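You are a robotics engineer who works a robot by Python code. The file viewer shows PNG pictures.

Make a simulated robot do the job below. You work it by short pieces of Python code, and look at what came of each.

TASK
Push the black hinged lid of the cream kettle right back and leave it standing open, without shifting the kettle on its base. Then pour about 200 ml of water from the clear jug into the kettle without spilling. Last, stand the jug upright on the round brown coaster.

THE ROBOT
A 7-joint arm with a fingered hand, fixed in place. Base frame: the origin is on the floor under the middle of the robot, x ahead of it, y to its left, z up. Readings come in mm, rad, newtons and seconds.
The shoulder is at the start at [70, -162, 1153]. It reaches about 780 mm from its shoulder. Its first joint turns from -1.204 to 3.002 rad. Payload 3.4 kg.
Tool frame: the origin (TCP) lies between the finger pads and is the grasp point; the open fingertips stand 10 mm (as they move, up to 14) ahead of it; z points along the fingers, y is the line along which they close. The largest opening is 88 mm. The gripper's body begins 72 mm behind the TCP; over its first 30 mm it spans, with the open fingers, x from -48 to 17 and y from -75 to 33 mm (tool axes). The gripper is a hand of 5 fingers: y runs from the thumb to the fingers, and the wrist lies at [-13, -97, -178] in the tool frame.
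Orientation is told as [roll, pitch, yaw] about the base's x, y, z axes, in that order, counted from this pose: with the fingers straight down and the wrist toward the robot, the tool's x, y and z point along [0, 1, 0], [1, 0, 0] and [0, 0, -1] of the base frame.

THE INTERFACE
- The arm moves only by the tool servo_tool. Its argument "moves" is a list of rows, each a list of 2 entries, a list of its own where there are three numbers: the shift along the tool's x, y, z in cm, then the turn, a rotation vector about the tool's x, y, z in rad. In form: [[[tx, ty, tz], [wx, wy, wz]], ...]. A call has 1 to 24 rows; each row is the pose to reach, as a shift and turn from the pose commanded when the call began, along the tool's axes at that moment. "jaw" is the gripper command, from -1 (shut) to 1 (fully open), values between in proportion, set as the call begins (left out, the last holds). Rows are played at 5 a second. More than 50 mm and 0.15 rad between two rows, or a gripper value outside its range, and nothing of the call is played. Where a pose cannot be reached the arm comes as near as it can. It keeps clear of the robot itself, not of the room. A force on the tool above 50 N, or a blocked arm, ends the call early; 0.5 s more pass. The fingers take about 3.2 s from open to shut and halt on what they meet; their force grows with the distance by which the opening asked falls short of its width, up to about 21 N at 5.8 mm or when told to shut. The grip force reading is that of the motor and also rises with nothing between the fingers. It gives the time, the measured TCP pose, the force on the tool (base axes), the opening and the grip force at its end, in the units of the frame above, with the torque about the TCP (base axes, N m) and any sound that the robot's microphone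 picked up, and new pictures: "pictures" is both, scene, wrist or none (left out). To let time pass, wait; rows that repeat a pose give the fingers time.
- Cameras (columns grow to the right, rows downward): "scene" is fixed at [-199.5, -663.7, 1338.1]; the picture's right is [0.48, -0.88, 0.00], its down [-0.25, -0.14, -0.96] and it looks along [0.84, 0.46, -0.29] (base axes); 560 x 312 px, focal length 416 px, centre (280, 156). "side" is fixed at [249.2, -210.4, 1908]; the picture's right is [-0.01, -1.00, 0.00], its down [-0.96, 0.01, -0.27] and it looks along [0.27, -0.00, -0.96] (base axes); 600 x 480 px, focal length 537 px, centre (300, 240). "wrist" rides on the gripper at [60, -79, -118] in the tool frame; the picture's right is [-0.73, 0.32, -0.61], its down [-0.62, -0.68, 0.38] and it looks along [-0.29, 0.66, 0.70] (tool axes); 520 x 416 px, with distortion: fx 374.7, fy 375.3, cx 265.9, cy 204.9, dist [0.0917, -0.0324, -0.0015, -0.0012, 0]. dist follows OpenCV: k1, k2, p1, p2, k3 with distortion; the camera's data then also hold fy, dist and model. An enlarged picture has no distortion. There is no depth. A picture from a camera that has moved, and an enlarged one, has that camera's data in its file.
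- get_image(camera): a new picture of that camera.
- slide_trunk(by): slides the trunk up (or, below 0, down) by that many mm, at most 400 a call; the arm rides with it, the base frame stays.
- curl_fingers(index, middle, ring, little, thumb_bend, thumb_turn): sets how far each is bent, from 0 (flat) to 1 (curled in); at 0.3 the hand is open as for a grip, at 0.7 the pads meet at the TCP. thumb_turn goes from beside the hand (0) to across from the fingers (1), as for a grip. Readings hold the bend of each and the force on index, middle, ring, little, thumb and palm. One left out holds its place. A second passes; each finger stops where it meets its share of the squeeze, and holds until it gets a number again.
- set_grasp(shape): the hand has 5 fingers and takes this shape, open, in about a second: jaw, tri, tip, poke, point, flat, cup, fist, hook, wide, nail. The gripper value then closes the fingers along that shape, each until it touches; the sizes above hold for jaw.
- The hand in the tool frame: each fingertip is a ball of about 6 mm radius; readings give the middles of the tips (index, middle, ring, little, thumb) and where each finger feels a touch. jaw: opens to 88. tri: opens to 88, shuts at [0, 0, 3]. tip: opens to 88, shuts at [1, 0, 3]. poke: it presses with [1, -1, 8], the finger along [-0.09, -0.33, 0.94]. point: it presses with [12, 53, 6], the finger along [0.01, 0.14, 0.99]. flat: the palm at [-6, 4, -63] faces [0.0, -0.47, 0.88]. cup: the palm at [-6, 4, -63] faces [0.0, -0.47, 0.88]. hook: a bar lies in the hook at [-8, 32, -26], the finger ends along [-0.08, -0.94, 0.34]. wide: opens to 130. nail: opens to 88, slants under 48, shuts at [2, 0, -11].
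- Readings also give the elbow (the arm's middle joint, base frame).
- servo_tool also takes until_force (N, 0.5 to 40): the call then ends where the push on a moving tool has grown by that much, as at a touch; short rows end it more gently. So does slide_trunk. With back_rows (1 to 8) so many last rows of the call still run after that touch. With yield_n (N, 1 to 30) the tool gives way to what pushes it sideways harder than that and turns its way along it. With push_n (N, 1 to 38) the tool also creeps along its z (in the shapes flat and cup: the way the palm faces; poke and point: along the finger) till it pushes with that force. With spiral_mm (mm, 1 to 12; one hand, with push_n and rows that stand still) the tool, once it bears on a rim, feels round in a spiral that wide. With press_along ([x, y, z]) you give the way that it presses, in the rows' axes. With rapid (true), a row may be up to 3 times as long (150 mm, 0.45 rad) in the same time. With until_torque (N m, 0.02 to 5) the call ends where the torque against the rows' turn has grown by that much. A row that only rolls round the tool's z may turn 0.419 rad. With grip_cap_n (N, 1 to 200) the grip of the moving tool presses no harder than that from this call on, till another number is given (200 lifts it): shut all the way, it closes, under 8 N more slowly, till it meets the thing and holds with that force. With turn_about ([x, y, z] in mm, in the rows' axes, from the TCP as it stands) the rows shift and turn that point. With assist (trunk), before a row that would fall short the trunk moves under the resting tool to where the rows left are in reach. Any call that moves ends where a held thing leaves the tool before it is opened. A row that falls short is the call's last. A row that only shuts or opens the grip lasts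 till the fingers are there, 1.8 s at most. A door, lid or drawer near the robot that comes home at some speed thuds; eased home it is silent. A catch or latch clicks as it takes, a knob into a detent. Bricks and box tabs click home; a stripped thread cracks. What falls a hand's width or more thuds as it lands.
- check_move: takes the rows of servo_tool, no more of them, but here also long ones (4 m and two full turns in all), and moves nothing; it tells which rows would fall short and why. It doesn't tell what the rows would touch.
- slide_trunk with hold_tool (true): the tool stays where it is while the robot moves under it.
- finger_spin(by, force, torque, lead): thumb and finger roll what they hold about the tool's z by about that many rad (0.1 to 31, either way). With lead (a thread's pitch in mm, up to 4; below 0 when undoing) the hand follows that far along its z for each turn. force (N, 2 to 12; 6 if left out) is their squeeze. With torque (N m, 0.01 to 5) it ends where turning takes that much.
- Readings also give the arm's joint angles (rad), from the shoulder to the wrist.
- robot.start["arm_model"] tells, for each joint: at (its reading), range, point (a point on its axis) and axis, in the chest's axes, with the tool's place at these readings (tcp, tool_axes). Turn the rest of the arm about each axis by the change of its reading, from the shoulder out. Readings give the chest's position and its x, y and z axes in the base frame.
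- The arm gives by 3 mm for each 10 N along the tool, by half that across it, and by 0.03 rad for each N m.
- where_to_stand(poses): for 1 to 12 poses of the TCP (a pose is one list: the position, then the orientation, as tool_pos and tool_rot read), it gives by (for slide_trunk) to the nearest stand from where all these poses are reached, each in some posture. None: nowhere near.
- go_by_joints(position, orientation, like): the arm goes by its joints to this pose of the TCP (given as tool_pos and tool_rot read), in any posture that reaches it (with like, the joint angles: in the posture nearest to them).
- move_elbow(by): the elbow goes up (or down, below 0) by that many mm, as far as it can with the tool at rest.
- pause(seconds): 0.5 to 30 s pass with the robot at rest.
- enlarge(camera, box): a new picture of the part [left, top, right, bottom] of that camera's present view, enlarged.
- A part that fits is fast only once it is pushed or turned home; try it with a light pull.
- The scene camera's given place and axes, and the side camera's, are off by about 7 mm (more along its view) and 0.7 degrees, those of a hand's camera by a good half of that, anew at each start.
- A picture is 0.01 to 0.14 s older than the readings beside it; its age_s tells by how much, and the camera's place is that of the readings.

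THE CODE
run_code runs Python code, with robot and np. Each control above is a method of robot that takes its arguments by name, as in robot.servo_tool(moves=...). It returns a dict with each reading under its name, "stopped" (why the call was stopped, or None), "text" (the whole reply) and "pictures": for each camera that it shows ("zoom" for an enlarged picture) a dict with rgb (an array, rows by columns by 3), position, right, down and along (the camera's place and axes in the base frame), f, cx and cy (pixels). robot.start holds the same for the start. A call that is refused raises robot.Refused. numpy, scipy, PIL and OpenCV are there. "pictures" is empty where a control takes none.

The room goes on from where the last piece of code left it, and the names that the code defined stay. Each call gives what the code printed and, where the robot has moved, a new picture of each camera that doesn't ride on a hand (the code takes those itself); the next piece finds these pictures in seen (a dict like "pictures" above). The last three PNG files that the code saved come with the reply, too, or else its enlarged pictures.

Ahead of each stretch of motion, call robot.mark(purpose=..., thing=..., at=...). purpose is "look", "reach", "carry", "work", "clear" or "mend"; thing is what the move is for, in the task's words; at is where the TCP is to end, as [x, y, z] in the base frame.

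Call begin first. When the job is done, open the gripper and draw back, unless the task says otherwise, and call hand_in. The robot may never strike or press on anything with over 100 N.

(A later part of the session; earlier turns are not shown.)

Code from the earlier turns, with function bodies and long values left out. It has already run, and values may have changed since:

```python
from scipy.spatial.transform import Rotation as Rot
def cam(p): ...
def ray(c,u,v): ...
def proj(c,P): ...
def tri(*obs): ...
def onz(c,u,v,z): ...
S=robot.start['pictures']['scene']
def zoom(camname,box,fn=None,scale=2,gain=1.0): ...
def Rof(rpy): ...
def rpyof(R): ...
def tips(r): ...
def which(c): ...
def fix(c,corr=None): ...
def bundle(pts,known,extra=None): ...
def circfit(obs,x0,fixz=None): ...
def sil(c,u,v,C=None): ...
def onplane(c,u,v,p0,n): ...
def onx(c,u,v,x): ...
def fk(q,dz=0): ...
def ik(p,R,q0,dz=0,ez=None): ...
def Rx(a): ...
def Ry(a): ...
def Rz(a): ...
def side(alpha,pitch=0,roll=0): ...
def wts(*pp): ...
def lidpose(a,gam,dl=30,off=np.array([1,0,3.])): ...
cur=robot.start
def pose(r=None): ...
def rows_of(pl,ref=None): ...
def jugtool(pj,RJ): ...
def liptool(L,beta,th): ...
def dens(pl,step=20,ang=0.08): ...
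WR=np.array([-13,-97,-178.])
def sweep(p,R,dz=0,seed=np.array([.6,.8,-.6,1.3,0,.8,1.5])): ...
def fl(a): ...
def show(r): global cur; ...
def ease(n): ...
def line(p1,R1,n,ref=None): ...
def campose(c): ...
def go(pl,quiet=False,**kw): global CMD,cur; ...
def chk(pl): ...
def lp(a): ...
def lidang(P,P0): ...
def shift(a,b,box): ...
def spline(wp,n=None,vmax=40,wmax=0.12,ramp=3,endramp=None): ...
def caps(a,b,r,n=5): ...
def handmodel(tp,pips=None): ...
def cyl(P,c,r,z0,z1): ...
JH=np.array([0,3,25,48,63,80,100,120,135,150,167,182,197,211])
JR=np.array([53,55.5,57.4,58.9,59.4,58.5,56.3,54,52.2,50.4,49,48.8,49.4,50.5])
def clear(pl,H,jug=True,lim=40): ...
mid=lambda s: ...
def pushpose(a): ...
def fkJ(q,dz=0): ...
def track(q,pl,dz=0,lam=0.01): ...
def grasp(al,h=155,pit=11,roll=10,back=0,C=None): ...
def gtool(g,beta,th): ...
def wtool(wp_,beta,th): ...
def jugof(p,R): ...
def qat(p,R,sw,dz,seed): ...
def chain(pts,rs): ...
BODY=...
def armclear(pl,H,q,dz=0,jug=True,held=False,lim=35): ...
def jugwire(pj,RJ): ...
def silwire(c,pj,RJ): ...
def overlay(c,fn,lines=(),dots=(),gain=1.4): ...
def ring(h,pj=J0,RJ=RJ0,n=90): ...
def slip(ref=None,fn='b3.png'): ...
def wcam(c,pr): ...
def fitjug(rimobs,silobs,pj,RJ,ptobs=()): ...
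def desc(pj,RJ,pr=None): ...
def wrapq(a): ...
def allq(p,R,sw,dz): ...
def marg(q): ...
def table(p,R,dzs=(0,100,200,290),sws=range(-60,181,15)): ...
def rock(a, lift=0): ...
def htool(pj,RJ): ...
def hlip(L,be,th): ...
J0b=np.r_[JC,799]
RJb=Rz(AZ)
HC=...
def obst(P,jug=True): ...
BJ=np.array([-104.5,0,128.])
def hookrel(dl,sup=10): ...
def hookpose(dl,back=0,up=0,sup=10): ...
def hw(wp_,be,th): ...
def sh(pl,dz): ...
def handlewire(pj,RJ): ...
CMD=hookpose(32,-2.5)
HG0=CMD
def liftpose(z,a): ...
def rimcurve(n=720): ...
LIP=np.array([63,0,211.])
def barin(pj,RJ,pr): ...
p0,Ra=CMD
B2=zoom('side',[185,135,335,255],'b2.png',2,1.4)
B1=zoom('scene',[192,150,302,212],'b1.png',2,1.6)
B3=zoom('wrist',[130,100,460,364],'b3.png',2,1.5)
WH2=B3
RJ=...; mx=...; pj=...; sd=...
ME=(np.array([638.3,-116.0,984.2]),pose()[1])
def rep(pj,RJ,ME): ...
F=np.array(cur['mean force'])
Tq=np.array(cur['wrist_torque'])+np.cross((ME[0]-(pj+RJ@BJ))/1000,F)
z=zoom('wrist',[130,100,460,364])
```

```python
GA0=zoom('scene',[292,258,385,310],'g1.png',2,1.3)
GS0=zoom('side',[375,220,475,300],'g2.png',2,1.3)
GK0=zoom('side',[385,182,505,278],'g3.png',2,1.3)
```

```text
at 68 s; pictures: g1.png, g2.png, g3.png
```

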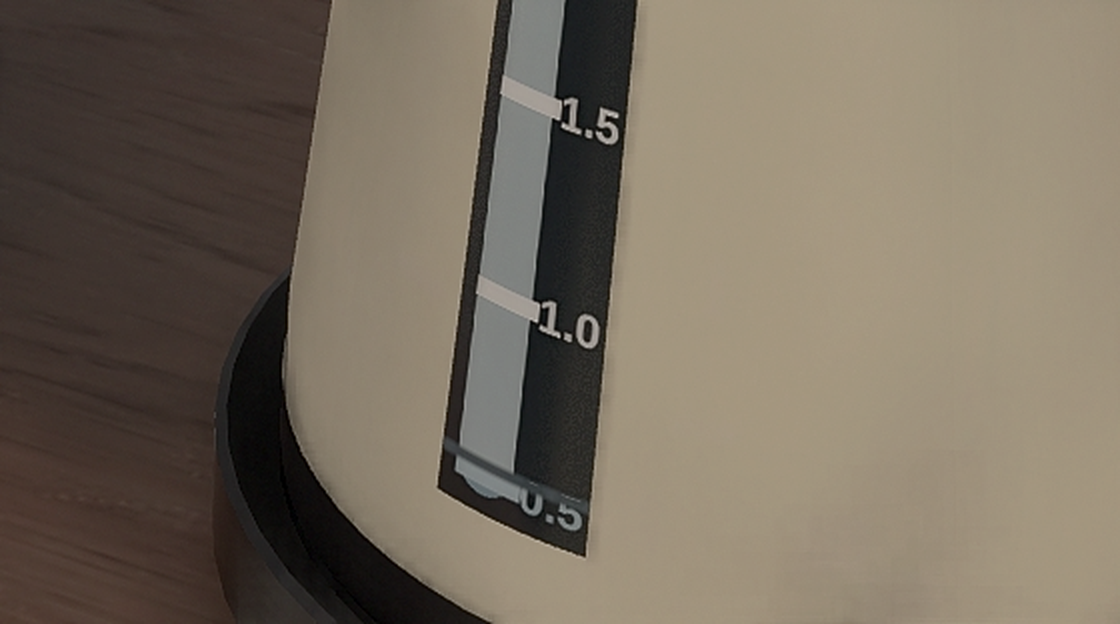

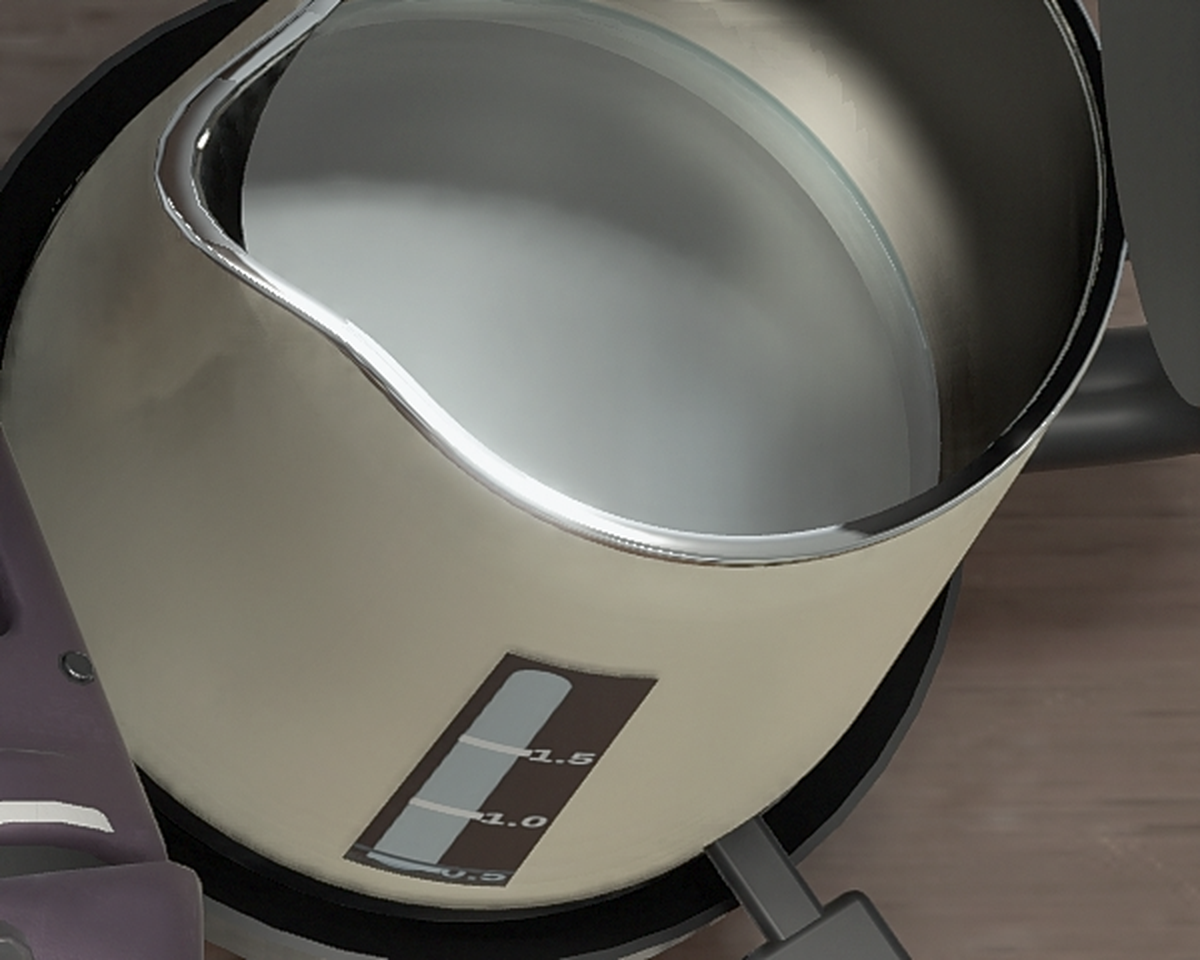

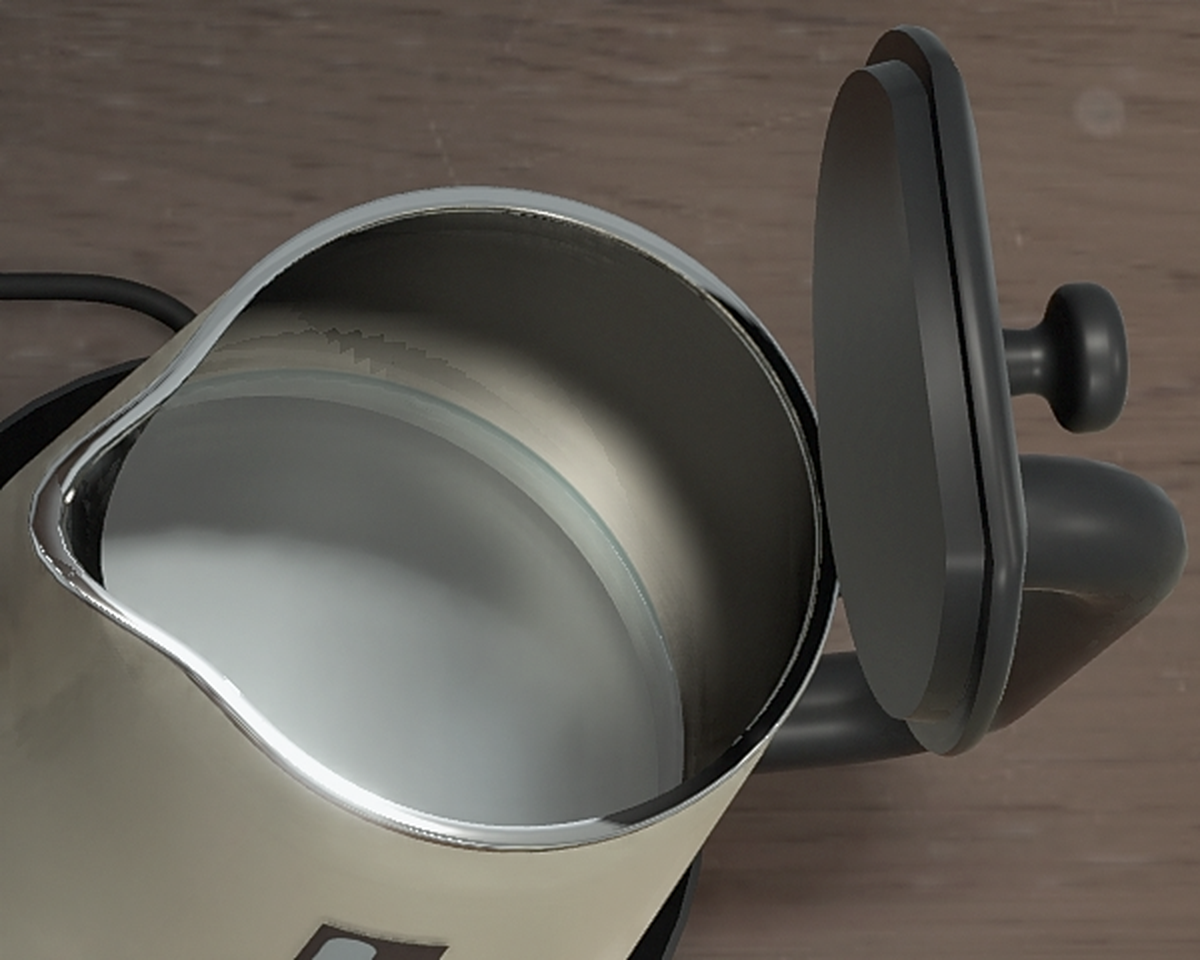

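```python
kr=circfit([(GK0,[(330,236),(480,208),(620,238),(740,322),(812,460),(808,630),(740,748),(600,817),(480,824),(360,785)])],[508,-451,1012,56],fixz=1012);print('kettle opening',kr)
def vol(th,t=3.0,bot=7,lipr=61):
    hs=np.arange(bot+.5,211,1.);r=np.interp(hs,JH,JR)-t;a=np.radians(th)
    x=lipr-(211-hs)/np.tan(a)
    x2=46-(183-hs)/np.tan(a)     # weir at the neck below the spout
    x=np.minimum(x,x2) if True else x
    u=np.clip(x/r,-1,1);return (r*r*(np.arccos(u)-u*np.sqrt(1-u*u))).sum()/1000
def vol2(th,t=3.0,bot=7,lipr=48):
    hs=np.arange(bot+.5,211,1.);r=np.interp(hs,JH,JR)-t;u=np.clip((lipr-(211-hs)/np.tan(np.radians(th)))/r,-1,1)
    return (r*r*(np.arccos(u)-u*np.sqrt(1-u*u))).sum()/1000
hs=np.arange(7.5,63,1.);print('water',(np.pi*(np.interp(hs,JH,JR)-3)**2).sum()/1000)
for th in (55,60,65,68,70,72,74,76,78,80,82,84): print(th,round(vol(th)),round(vol2(th)),round(vol2(th,lipr=61)))
PJ2,RJ2,ME2=pj.copy(),RJ.copy(),ME
CMD=(ME[0].copy(),CMD[1])
def relswing(pj,RJ,ME,d):
    a=pj+RJ@[-104.5,0,146];b=pj+RJ@[-101,0,109];Rr=Rot.from_rotvec((a-b)/np.linalg.norm(a-b)*np.radians(d)).as_matrix()
    R=Rr@RJ;p=a+Rr@(pj-a);return R.T@(ME[0]-p),R.T@ME[1]
prel,Rrel=relswing(pj,RJ,ME,-9);ph,Rh=prel,Rrel
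print('wrist in jug',prel+Rrel@WR)
def hb(b,be,th):
    RJ=Rz(be)@Ry(th);return htool(np.array(b,float)-RJ@BJ,RJ)
print('bar now',pj+RJ@BJ)
Hfist=np.array(BODY+chain([(10,25,-67),(7,20,-31),(6,0,-35),(5,-7,-47)],[8,7,6])+chain([(-8,30,-69),(-8,26,-30),(-9,1,-37),(-9,-4,-53)],[8,7,6])
 +chain([(-24,28,-71),(-24,25,-32),(-23,2,-38),(-23,-4,-53)],[8,7,6])+chain([(-39,22,-76),(-39,27,-43),(-38,9,-37),(-37,-1,-46)],[8,7,6])+chain([(15,-22,-80),(33,2,-59),(41,28,-45),(41,42.5,-36)],[13,9,7.5]))
l1=spline([CMD,hb([628,-178,985],133,16),hb([612,-200,1040],124,34)],vmax=11,wmax=.06,ramp=3,endramp=3)
armclear(l1[1::2]+l1[-1:],Hfist,cur['joint angles'],jug=False,held=True);print(len(l1))
q1=track(cur['joint angles'],l1)[-1][0]
DZ=200;LP=[484,-424,1050]
g=(l1[-1][0]+[0,0,DZ],l1[-1][1])
l2=spline([g,hb([555,-320,1250],80,40),hb([445,-425,1240],40,46),hlip([480,-420,1120],16,52)],vmax=28,wmax=.105,ramp=4,endramp=4)
l3=[hlip([484,-424,1075],14,62),hlip(LP,14,72),hlip(LP,14,85),hlip(LP,14,97)]
armclear(l2[::2]+l3,Hfist,q1,dz=DZ,jug=False,held=True,lim=45);print(len(l2))
print(chk([l1[5],l1[-1]]+sh(l2[3::3]+l3,DZ))['text'])
```

```text
kettle opening (array([ 507.437, -452.69 , 1012.   ,   56.174]), np.float64(0.9369898957680641))
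water 530.9691447461485
55 1043 1193 1043
60 876 1061 876
65 702 884 671
68 605 761 548
70 542 679 468
72 480 597 392
74 420 518 320
76 362 440 252
78 306 366 190
80 253 295 134
82 203 229 85
84 156 167 45
wrist in jug [-120.631  154.902  114.519]
bar now [ 646.378 -170.47   956.697]
0 [ 635. -116.  987.] [ 1.1   0.66 -1.4   0.91  0.24  0.85  2.85] [ 304. -329. 1037.] 0  arm{'kettle': 27} JUG{'table': 18}
1 [ 626. -117.  996.] [ 1.1   0.74 -1.38  1.06  0.22  0.73  2.78] [ 292. -349. 1045.] 0  arm{'kettle': 22} JUG{'table': 18}
2 [ 619. -120. 1006.] [ 1.1   0.81 -1.37  1.2   0.19  0.62  2.7 ] [ 280. -366. 1053.] 0  arm{'kettle': 21} JUG{'table': 21}
3 [ 615. -126. 1018.] [ 1.12  0.88 -1.35  1.31  0.17  0.51  2.64] [ 270. -381. 1062.] 0  hand{'kettle': 35} arm{'kettle': 20} JUG{'table': 28}
4 [ 613. -133. 1032.] [ 1.13  0.93 -1.33  1.4   0.14  0.4   2.6 ] [ 260. -392. 1071.] 0  hand{'kettle': 34} arm{'kettle': 19}
5 [ 613. -138. 1041.] [ 1.15  0.96 -1.32  1.46  0.12  0.34  2.57] [ 255. -399. 1077.] 0  arm{'kettle': 21}
6 [ 613. -138. 1042.] [ 1.15  0.96 -1.32  1.46  0.12  0.33  2.56] [ 254. -399. 1077.] 0  arm{'kettle': 22}
13
0 [ 613. -141. 1242.] [ 1.14  0.97 -1.31  1.47  0.12  0.32  2.56] [ 252. -401. 1277.] 0 
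1 [ 613. -158. 1243.] [ 1.07  1.02 -1.23  1.56  0.14  0.19  2.51] [ 237. -410. 1273.] 0 
2 [ 612. -192. 1245.] [ 0.88  1.07 -0.99  1.69  0.14 -0.04  2.43] [ 210. -421. 1257.] 0 
3 [ 608. -228. 1246.] [ 0.66  1.08 -0.73  1.8   0.04 -0.27  2.45] [ 187. -425. 1238.] 0 
4 [ 601. -267. 1247.] [ 0.52  1.09 -0.57  1.89 -0.09 -0.5   2.51] [ 168. -428. 1228.] 0 
5 [ 587. -308. 1246.] [ 0.41  1.12 -0.48  1.97 -0.19 -0.72  2.56] [ 152. -433. 1228.] 0 
6 [ 566. -351. 1244.] [ 0.31  1.16 -0.42  2.04 -0.26 -0.95  2.62] [ 136. -440. 1234.] 0  JUG{'kettle': 42}
7 [ 534. -394. 1239.] [ 0.2   1.23 -0.36  2.11 -0.3  -1.17  2.68] [ 118. -449. 1246.] 0  JUG{'lid': 26, 'kettle': 31}
8 [ 493. -429. 1228.] [ 0.04  1.32 -0.31  2.17 -0.32 -1.38  2.77] [ 100. -458. 1268.] 0  JUG{'lid': 9, 'kettle': 23}
9 [ 447. -456. 1213.] [-0.25  1.01  0.12  2.24 -0.43 -1.41  2.46] [  57. -425. 1189.] 0  JUG{'lid': 17, 'kettle': 39}
10 [ 402. -476. 1197.] [-0.34  0.79  0.28  2.29 -0.53 -1.4   2.28] [  25. -387. 1144.] 0  JUG{'lid': 30}
11 [ 378. -486. 1188.] [-0.39  0.72  0.33  2.3  -0.59 -1.41  2.25] [  10. -373. 1133.] 0  JUG{'lid': 34}
12 [ 389. -484. 1162.] [-0.25  0.61  0.27  2.23 -0.66 -1.41  2.  ] [  35. -345. 1105.] 0  JUG{'lid': 12}
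13 [ 406. -480. 1154.] [-0.13  0.54  0.24  2.18 -0.68 -1.41  1.74] [  63. -327. 1090.] 0  JUG{'lid': 11, 'knob': 40, 'kettle': 35}
14 [ 431. -474. 1171.] [ 0.09  0.4   0.26  2.13 -0.73 -1.41  1.28] [ 123. -289. 1075.] 0  JUG{'lid': 11, 'knob': 40, 'kettle': 35}
15 [ 456. -467. 1182.] [ 0.27  0.31  0.25  2.04 -0.82 -1.41  0.97] [ 174. -262. 1078.] 0  JUG{'lid': 13, 'knob': 41, 'kettle': 35}
24
every row is in reach
fingertips at the last pose, as now bent (base frame): [[442.0, -433.0, 1013.0], [427.0, -436.0, 1015.0], [415.0, -439.0, 1013.0], [404.0, -450.0, 1005.0], [483.0, -467.0, 1044.0]]
at 68 s; pictures: scene, side
```

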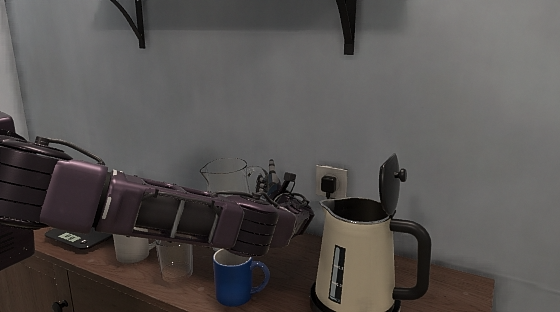

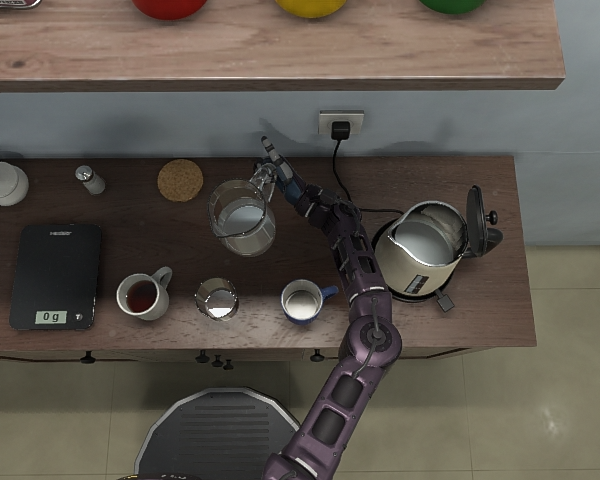

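```python
l1=spline([CMD,hb([630,-172,987],133,16),hb([612,-180,1042],124,34)],vmax=9,wmax=.05,ramp=4,endramp=4)
armclear(l1[1::3]+l1[-1:],Hfist,cur['joint angles'],jug=False,held=True);print(len(l1))
r=go(l1)
B2=zoom('side',[150,95,360,275],'b2.png',2,1.4)
B1=zoom('scene',[160,125,340,262],'b1.png',2,1.6)
B3=zoom('wrist',[130,100,460,364],'b3.png',2,1.5)
```

```text
0 [ 636. -116.  986.] [ 1.1   0.65 -1.4   0.88  0.24  0.86  2.87] [ 306. -325. 1036.] 0  arm{'kettle': 28} JUG{'table': 18}
1 [ 628. -114.  997.] [ 1.1   0.73 -1.39  1.06  0.22  0.73  2.78] [ 294. -347. 1045.] 0  arm{'kettle': 25} JUG{'table': 19}
2 [ 620. -113. 1011.] [ 1.11  0.82 -1.36  1.23  0.19  0.57  2.69] [ 281. -367. 1055.] 0  arm{'kettle': 28} JUG{'table': 25}
3 [ 616. -115. 1027.] [ 1.13  0.88 -1.34  1.38  0.15  0.41  2.62] [ 269. -382. 1065.] 0  arm{'kettle': 33} JUG{'table': 35}
4 [ 613. -118. 1041.] [ 1.14  0.93 -1.32  1.48  0.12  0.29  2.57] [ 261. -392. 1073.] 0 
5 [ 613. -118. 1044.] [ 1.15  0.94 -1.32  1.5   0.12  0.27  2.56] [ 260. -394. 1075.] 0 
16
stopped None
clock 71.9
tool_pos [609.7, -119.3, 1043.6]
tool_rot [1.429, -0.162, -0.113]
force [0.8, -0.7, -12.5]
wrist_torque [0.34, -0.52, 0.02]
opening 1.9
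grip_force 20.7
finger forces [14.8, 8.4, 8.2, 7.5, 5.5, 15.5]
fingertips [[4.6, -7.4, -49.4], [-9.0, -4.5, -53.3], [-22.6, -3.9, -53.4], [-37.0, 0.6, -48.9], [42.1, 40.6, -35.0]]
bend [1.0, 1.0, 1.0, 0.92, 0.75, 0.13]
joint angles [1.147, 0.951, -1.312, 1.534, 0.105, 0.251, 2.566]
elbow [257.6, -396.7, 1075.3]
chest position [2.7, -2.2, 1152.9]
** touch [[5.9, -6.3, -49.9], [-8.0, -2.3, -55.0], [-21.8, -1.4, -55.7], [-39.4, 14.6, -58.0], [18.6, -0.8, -56.9]]
** joints allow a turn about the tool's z of [0.698, -1.222]
   meas-cmd [-3.1 -1.  -0.4] [-0.002  0.002  0.002]
at 72 s; pictures: scene, side, b2.png, b1.png, b3.png
```

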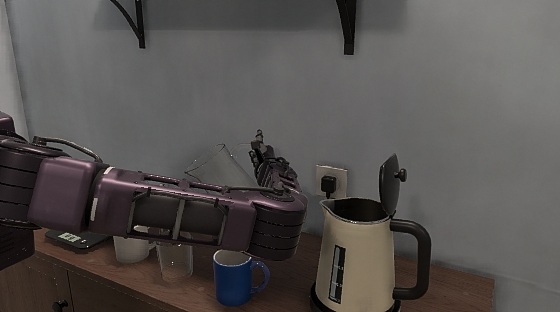

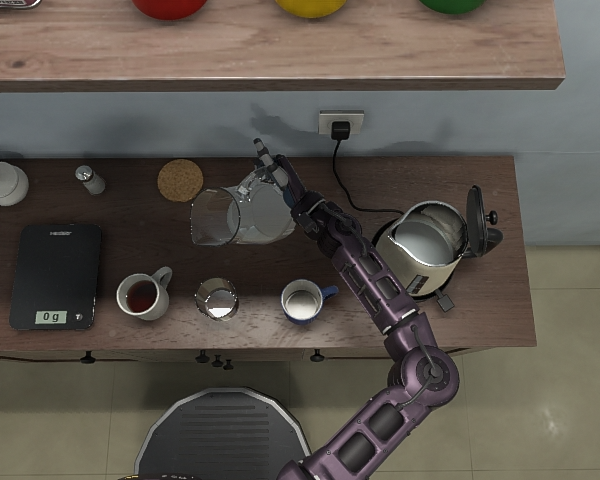

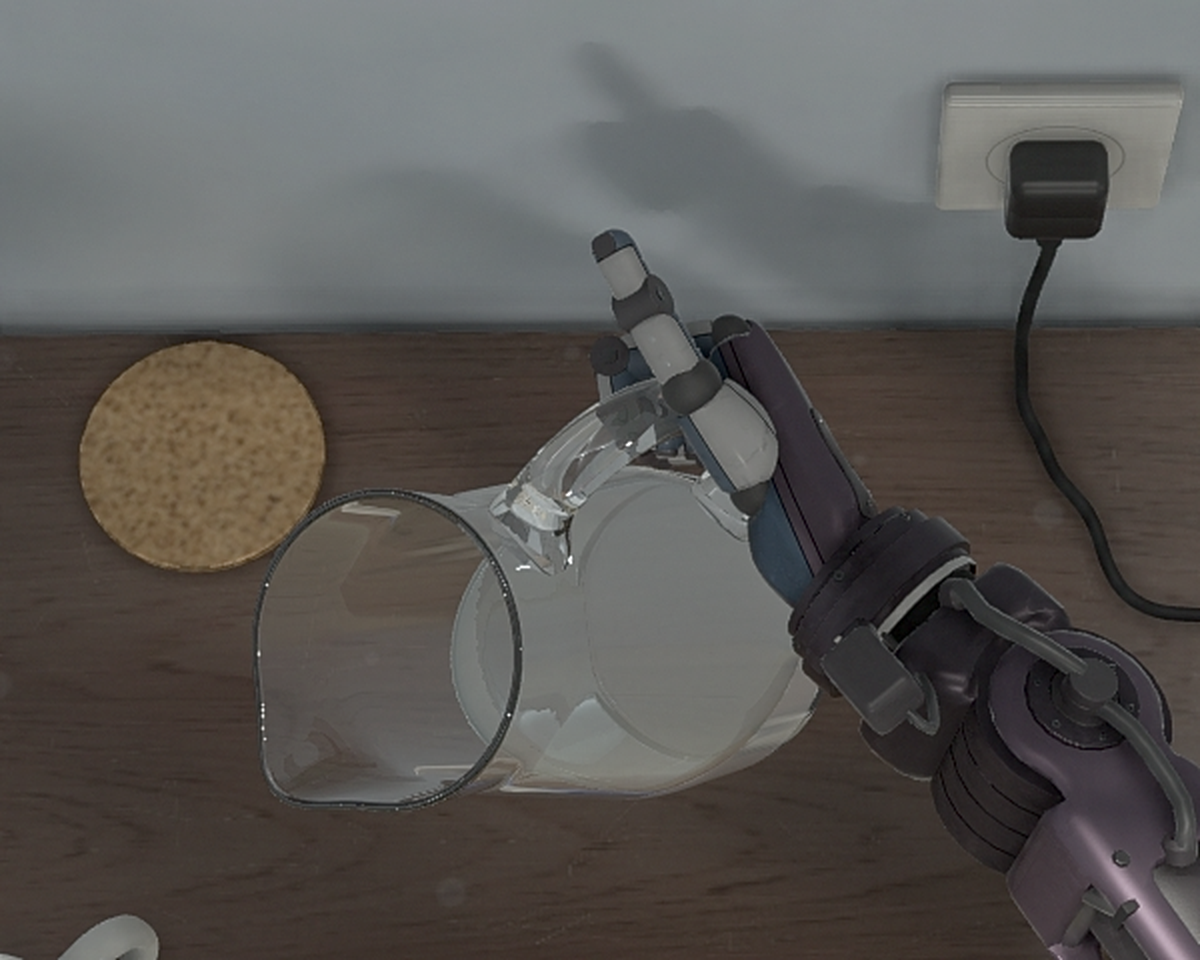

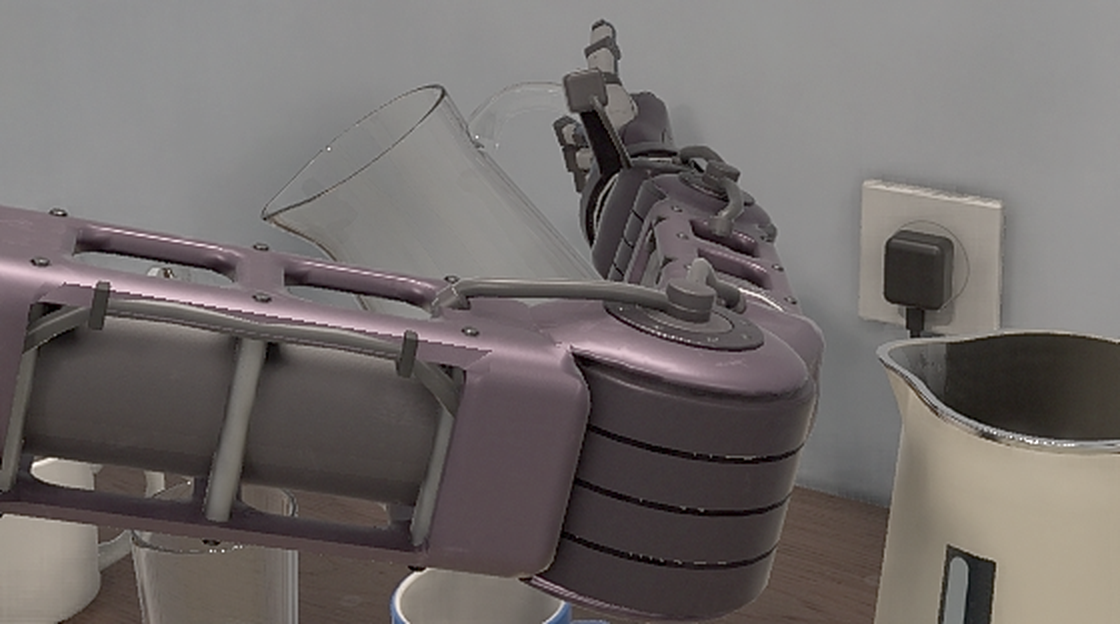

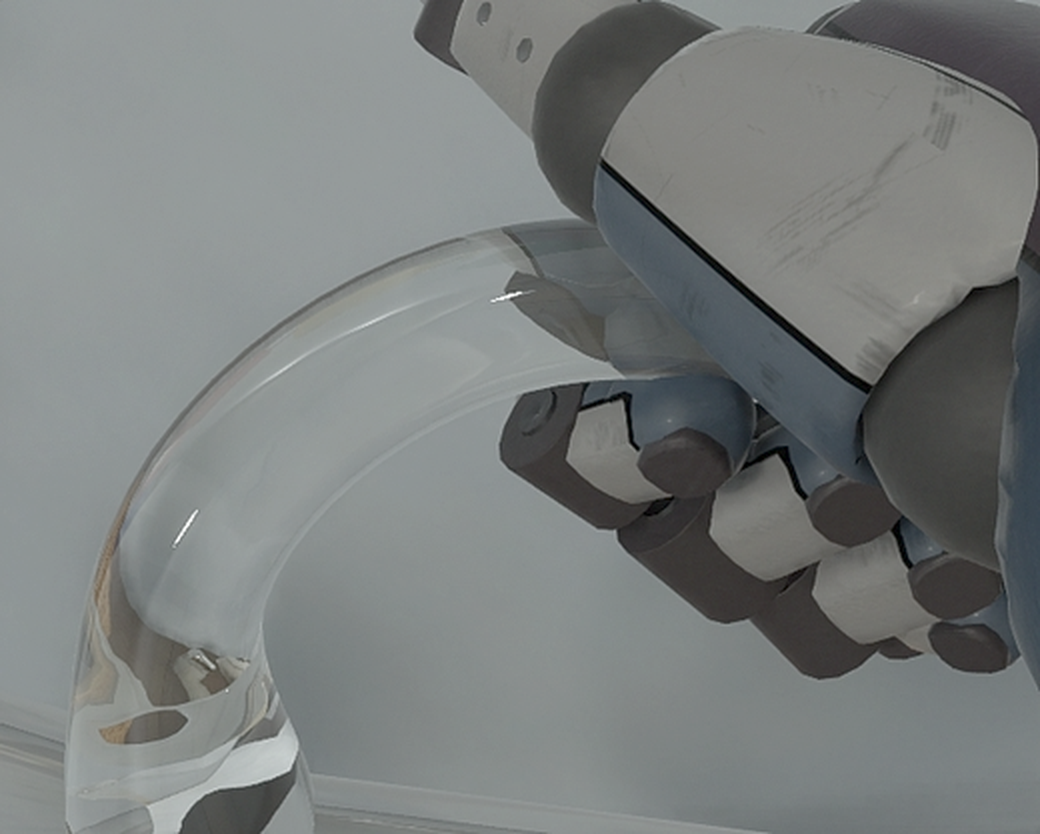

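```python
WH3=B3
ME=(CMD[0]+[-1,0,0],pose()[1])
prel,Rrel=relswing(PJ2,RJ2,ME2,0);pj,RJ=jugof(*ME)
pj,RJ,mx,sd=fitjug([(B2,[(257,650),(268,580),(305,520),(375,491),(450,512),(500,575),(520,660),(503,735),(460,785),(400,806),(340,803),(295,801),(268,775),(262,720)]),
 (B1,[(300,175),(330,148),(390,105),(432,86),(442,98),(410,135),(360,175),(310,200),(280,212)])],
 [(B1,[(470,130),(520,192),(580,258),(350,285)]),(B2,[(450,495),(510,484),(520,792),(600,796),(660,795),(740,777)])],pj,RJ)
print(mx,sd);rep(pj,RJ,ME)
PJ3,RJ3,ME3=pj.copy(),RJ.copy(),ME
prel,Rrel=relswing(pj,RJ,ME,0);ph,Rh=prel,Rrel
print('wrist in jug',prel+Rrel@WR)
def jrot(be,th,sr=3): return Rz(be)@Ry(th)@Rz(sr)
def hb(b,be,th,sr=3):
    RJ=jrot(be,th,sr);return htool(np.array(b,float)-RJ@BJ,RJ)
def hlip(L,be,th,sr=3):
    RJ=jrot(be,th,sr);return htool(np.array(L,float)-RJ@LIP,RJ)
for DZ in (200,):
    g=(CMD[0]+[0,0,DZ],CMD[1])
    l2=spline([g,hb([545,-245,1235],85,38),hb([440,-355,1225],42,44),hlip([482,-415,1115],14,52)],vmax=28,wmax=.11,ramp=4,endramp=4)
    l3=[hlip([484,-424,1075],13,62),hlip(LP,13,72),hlip(LP,13,80),hlip(LP,13,92)]
    armclear(l2[1::2]+l3,Hfist,cur['joint angles'],dz=DZ,jug=False,held=True,lim=45);print(len(l2))
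    print([(p+R@WR).round().tolist() for p,R in l2[1::4]+l3])
    print(chk(sh(l2[1::2]+l3,DZ))['text'])
```

```text
3.0202068770611277 0.7080867599867898
base [ 592.4 -170.8  876.5] tilt 32.8 toward 124.7 lip [ 491.7  -37.6 1020.1] lowest 848.0 side-roll 3.4
 in tool: grip pt [-24.1 -73.7  12.3] axis [ 0.936 -0.216  0.278] spout [-0.346 -0.712  0.611]
   touch az 178.0 r 96.4 h 151.2
   touch az 178.0 r 97.6 h 135.9
   touch az 179.0 r 93.8 h 122.6
   touch az -176.0 r 100.8 h 102.0
   touch az 177.0 r 109.1 h 160.0
az 132.2 fwd tilt 32.6
 bar in tool [[13.8, -2.0, -48.9], [3.6, 2.7, -54.0], [-6.5, 5.4, -57.4], [-19.0, 7.5, -60.4], [-32.2, 8.2, -62.2], [-44.8, 7.9, -63.1]]
delta 49.4
wrist in jug [-103.536  157.378  117.501]
0 [ 611. -124. 1243.] [ 1.1   0.96 -1.26  1.56  0.12  0.19  2.53] [ 251. -399. 1269.] 0 
1 [ 607. -139. 1241.] [ 0.91  0.99 -1.04  1.71  0.1  -0.04  2.45] [ 229. -406. 1247.] 0 
2 [ 600. -162. 1239.] [ 0.67  0.97 -0.77  1.87 -0.04 -0.33  2.45] [ 204. -405. 1215.] 0 
3 [ 591. -187. 1236.] [ 0.52  0.94 -0.63  1.99 -0.2  -0.6   2.48] [ 187. -401. 1194.] 0 
4 [ 578. -218. 1234.] [ 0.43  0.92 -0.56  2.09 -0.33 -0.86  2.5 ] [ 174. -398. 1182.] 0 
5 [ 559. -257. 1231.] [ 0.35  0.92 -0.52  2.16 -0.43 -1.1   2.5 ] [ 162. -399. 1175.] 0 
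6 [ 533. -302. 1227.] [ 0.28  0.94 -0.47  2.22 -0.49 -1.31  2.5 ] [ 147. -404. 1175.] 0 
7 [ 502. -347. 1221.] [ 0.11  0.85 -0.25  2.25 -0.56 -1.4   2.37] [ 120. -390. 1149.] 0  JUG{'kettle': 31}
8 [ 468. -390. 1212.] [-0.03  0.75 -0.05  2.28 -0.63 -1.41  2.24] [  90. -370. 1124.] 0  JUG{'kettle': 31}
9 [ 432. -430. 1201.] [-0.15  0.67  0.11  2.29 -0.68 -1.41  2.17] [  62. -356. 1111.] 0  JUG{'kettle': 43}
10 [ 397. -467. 1191.] [-0.24  0.63  0.23  2.28 -0.71 -1.41  2.15] [  38. -348. 1107.] 0  JUG{'lid': 43}
11 [ 378. -486. 1185.] [-0.28  0.61  0.29  2.26 -0.73 -1.41  2.15] [  27. -345. 1106.] 0  JUG{'lid': 33}
12 [ 390. -492. 1164.] [-0.21  0.59  0.25  2.18 -0.75 -1.41  1.98] [  43. -339. 1099.] 0  JUG{'lid': 10, 'knob': 45}
13 [ 406. -488. 1156.] [-0.11  0.55  0.22  2.13 -0.77 -1.41  1.75] [  68. -327. 1090.] 0  JUG{'lid': 9, 'knob': 38, 'kettle': 35}
14 [ 422. -485. 1168.] [ 0.01  0.49  0.22  2.11 -0.78 -1.41  1.49] [ 100. -311. 1083.] 0  JUG{'lid': 9, 'knob': 37, 'kettle': 35}
15 [ 447. -479. 1181.] [ 0.18  0.41  0.21  2.04 -0.82 -1.41  1.16] [ 149. -289. 1081.] 0  JUG{'lid': 9, 'knob': 36, 'kettle': 35}
25
[[485.0, -283.0, 1240.0], [424.0, -263.0, 1236.0], [375.0, -237.0, 1230.0], [341.0, -235.0, 1226.0], [310.0, -262.0, 1217.0], [278.0, -302.0, 1201.0], [290.0, -316.0, 1185.0], [311.0, -311.0, 1187.0], [331.0, -307.0, 1206.0], [365.0, -299.0, 1228.0]]
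every row is in reach
fingertips at the last pose, as now bent (base frame): [[431.0, -442.0, 1009.0], [416.0, -445.0, 1009.0], [404.0, -449.0, 1007.0], [392.0, -459.0, 1001.0], [469.0, -476.0, 1045.0]]
at 72 s; pictures: scene, side
```

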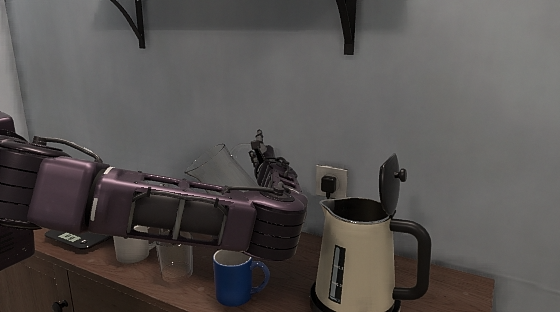

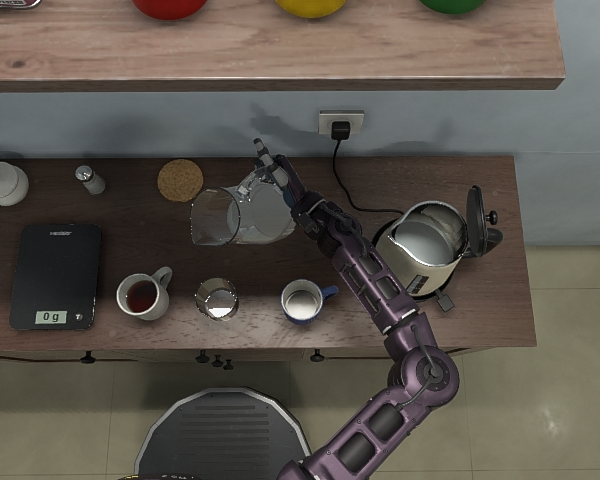

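```python
print('brace',[onplane(fix(S),u,v,[0,-330,0],np.array([0,1.,0])).round() for u,v in [(345,40),(340,15),(336,0)]])
top=max((p+Hfist[:,:3]@R.T)[:,2].max()+21 for p,R in l2);print('hand top',top,'max x near bracket',max([X[0] for p,R in l2 for X in p+Hfist[:,:3]@R.T if X[1]<-290]))
r=robot.slide_trunk(by=200);show(r)
CMD=(CMD[0]+[0,0,200],CMD[1]);print(pose()[0]-CMD[0])
z=zoom('wrist',[130,100,460,364],'b3.png',2,1.5);print(shift(WH3,z,(20,150,170,400)))
print(robot.check_move(moves=[[[0,0,0],[0,0,0]]])['text'],(CMD[0]+np.array(cur['fingertips'])@CMD[1].T).round())
```

```text
brace [array([ 718., -330., 1313.]), array([ 680., -330., 1365.]), array([ 654., -330., 1393.])]
hand top 1329.4921053740647 max x near bracket 544.9564895176677
stopped None
clock 75.2
tool_pos [611.1, -118.7, 1243.8]
tool_rot [1.429, -0.162, -0.112]
force [-0.5, -0.2, -12.9]
wrist_torque [0.29, -0.53, 0.03]
opening 1.9
grip_force 20.9
finger forces [15.0, 8.4, 8.3, 7.7, 5.5, 15.6]
fingertips [[4.6, -7.4, -49.4], [-9.0, -4.5, -53.3], [-22.6, -3.9, -53.4], [-37.0, 0.6, -48.9], [42.1, 40.6, -35.0]]
bend [1.0, 1.0, 1.0, 0.92, 0.75, 0.13]
joint angles [1.108, 0.944, -1.251, 1.534, -0.033, 0.25, 2.684]
elbow [257.0, -393.4, 1267.1]
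chest position [3.0, -2.9, 1351.7]
** touch [[6.0, -6.1, -50.0], [-7.9, -1.5, -54.8], [-22.4, -0.4, -55.6], [-39.8, 14.5, -58.2], [18.6, -2.1, -56.7]]
[-1.686 -0.38  -0.204]
((-2.6746019211177696, 5.289739371485254), 0.11827089640299479)
every row is in reach
fingertips at the last pose, as now bent (base frame): [[595.0, -165.0, 1254.0], [600.0, -172.0, 1242.0], [603.0, -175.0, 1229.0], [609.0, -173.0, 1215.0], [639.0, -151.0, 1296.0]] [[ 598. -165. 1254.]
 [ 602. -172. 1242.]
 [ 605. -174. 1229.]
 [ 612. -172. 1215.]
 [ 642. -151. 1297.]]
at 75 s; pictures: scene, side, b3.png
```

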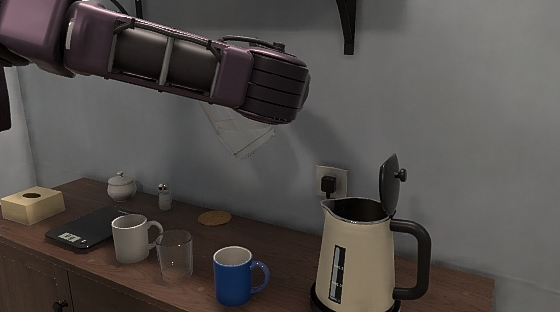

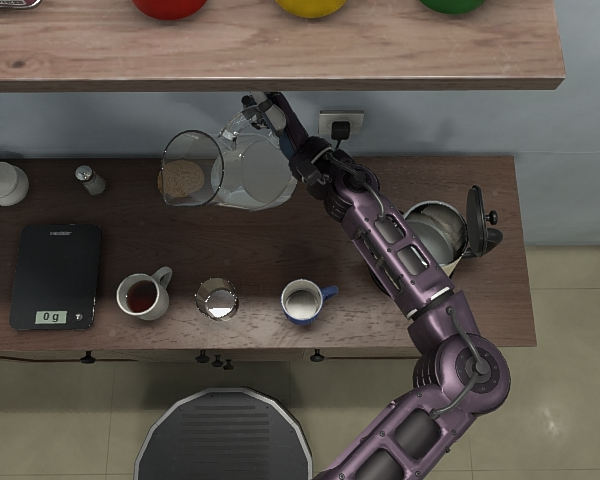

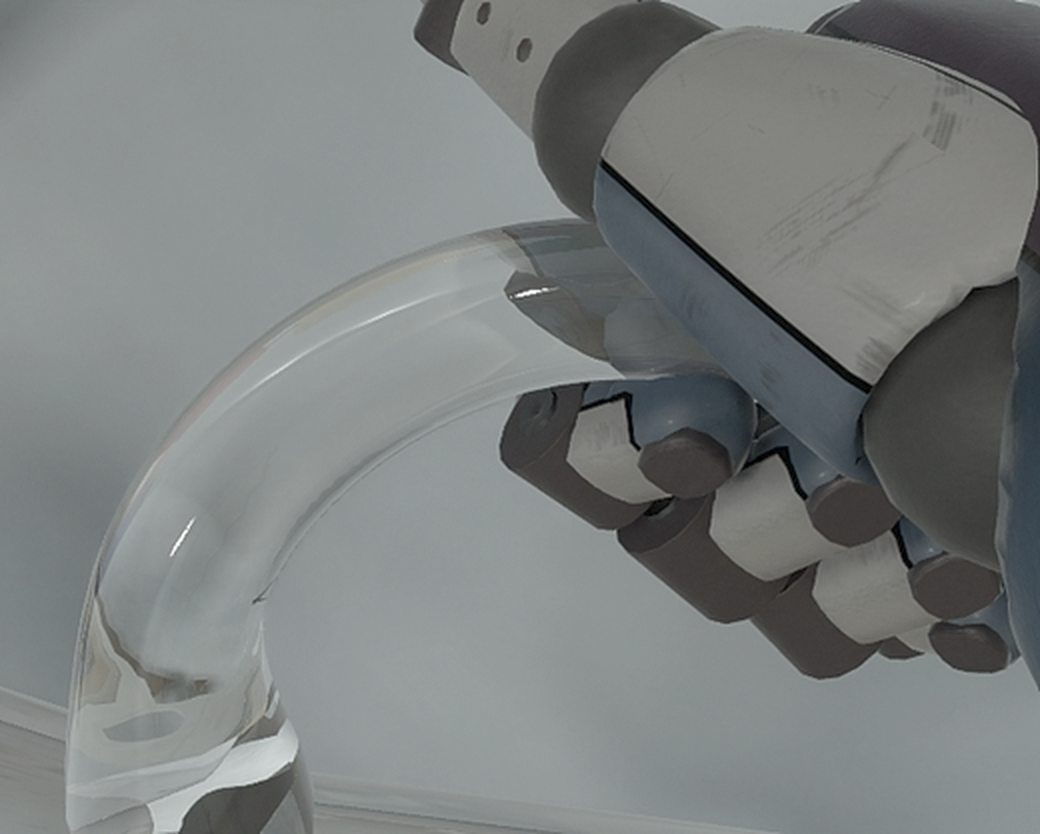

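```python
CMD=(CMD[0]+[-1,0,0],CMD[1])
l2=spline([CMD,hb([545,-245,1238],85,38,5),hb([440,-355,1230],43,44,4),hlip([482,-417,1112],16,53)],n=24,vmax=28,wmax=.11,ramp=4,endramp=4)
t=chk(l2)['text'];print(t)
if t.startswith('every'):
    r=go(l2)
B2=zoom('side',[360,150,600,420],'b2.png',2,1.4)
B1=zoom('scene',[270,50,500,260],'b1.png',2,1.6)
B3=zoom('wrist',[0,0,520,416],'b3.png',2,1.5)
```

```text
every row is in reach
fingertips at the last pose, as now bent (base frame): [[346.0, -462.0, 1202.0], [334.0, -465.0, 1192.0], [327.0, -468.0, 1182.0], [322.0, -477.0, 1169.0], [358.0, -502.0, 1248.0]]
stopped None
clock 81.2
tool_pos [379.2, -493.6, 1183.1]
tool_rot [1.177, -0.421, -1.979]
force [0.2, 0.3, -13.3]
wrist_torque [-0.41, -0.43, 0.01]
opening 1.9
grip_force 20.9
finger forces [13.0, 7.7, 8.1, 6.2, 8.3, 10.1]
fingertips [[4.6, -7.4, -49.4], [-9.0, -4.5, -53.3], [-22.6, -3.9, -53.4], [-37.0, 0.6, -48.9], [42.1, 40.6, -35.0]]
bend [1.0, 1.0, 1.0, 0.92, 0.75, 0.13]
joint angles [-0.194, 0.368, 0.449, 2.264, -0.717, -1.169, 1.892]
elbow [37.6, -283.1, 1069.7]
chest position [0.8, -5.2, 1352.5]
** touch [[6.2, -5.1, -50.1], [-8.0, -1.3, -55.3], [-23.1, -2.2, -55.9], [-39.7, 14.3, -58.5], [19.1, -1.8, -56.5]]
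** joints allow a turn about the tool's z of [4.189, -2.094]
   meas-cmd [-0.1 -0.  -0.2] [ 0.001 -0.002  0.001]
at 81 s; pictures: scene, side, b2.png, b1.png, b3.png
```

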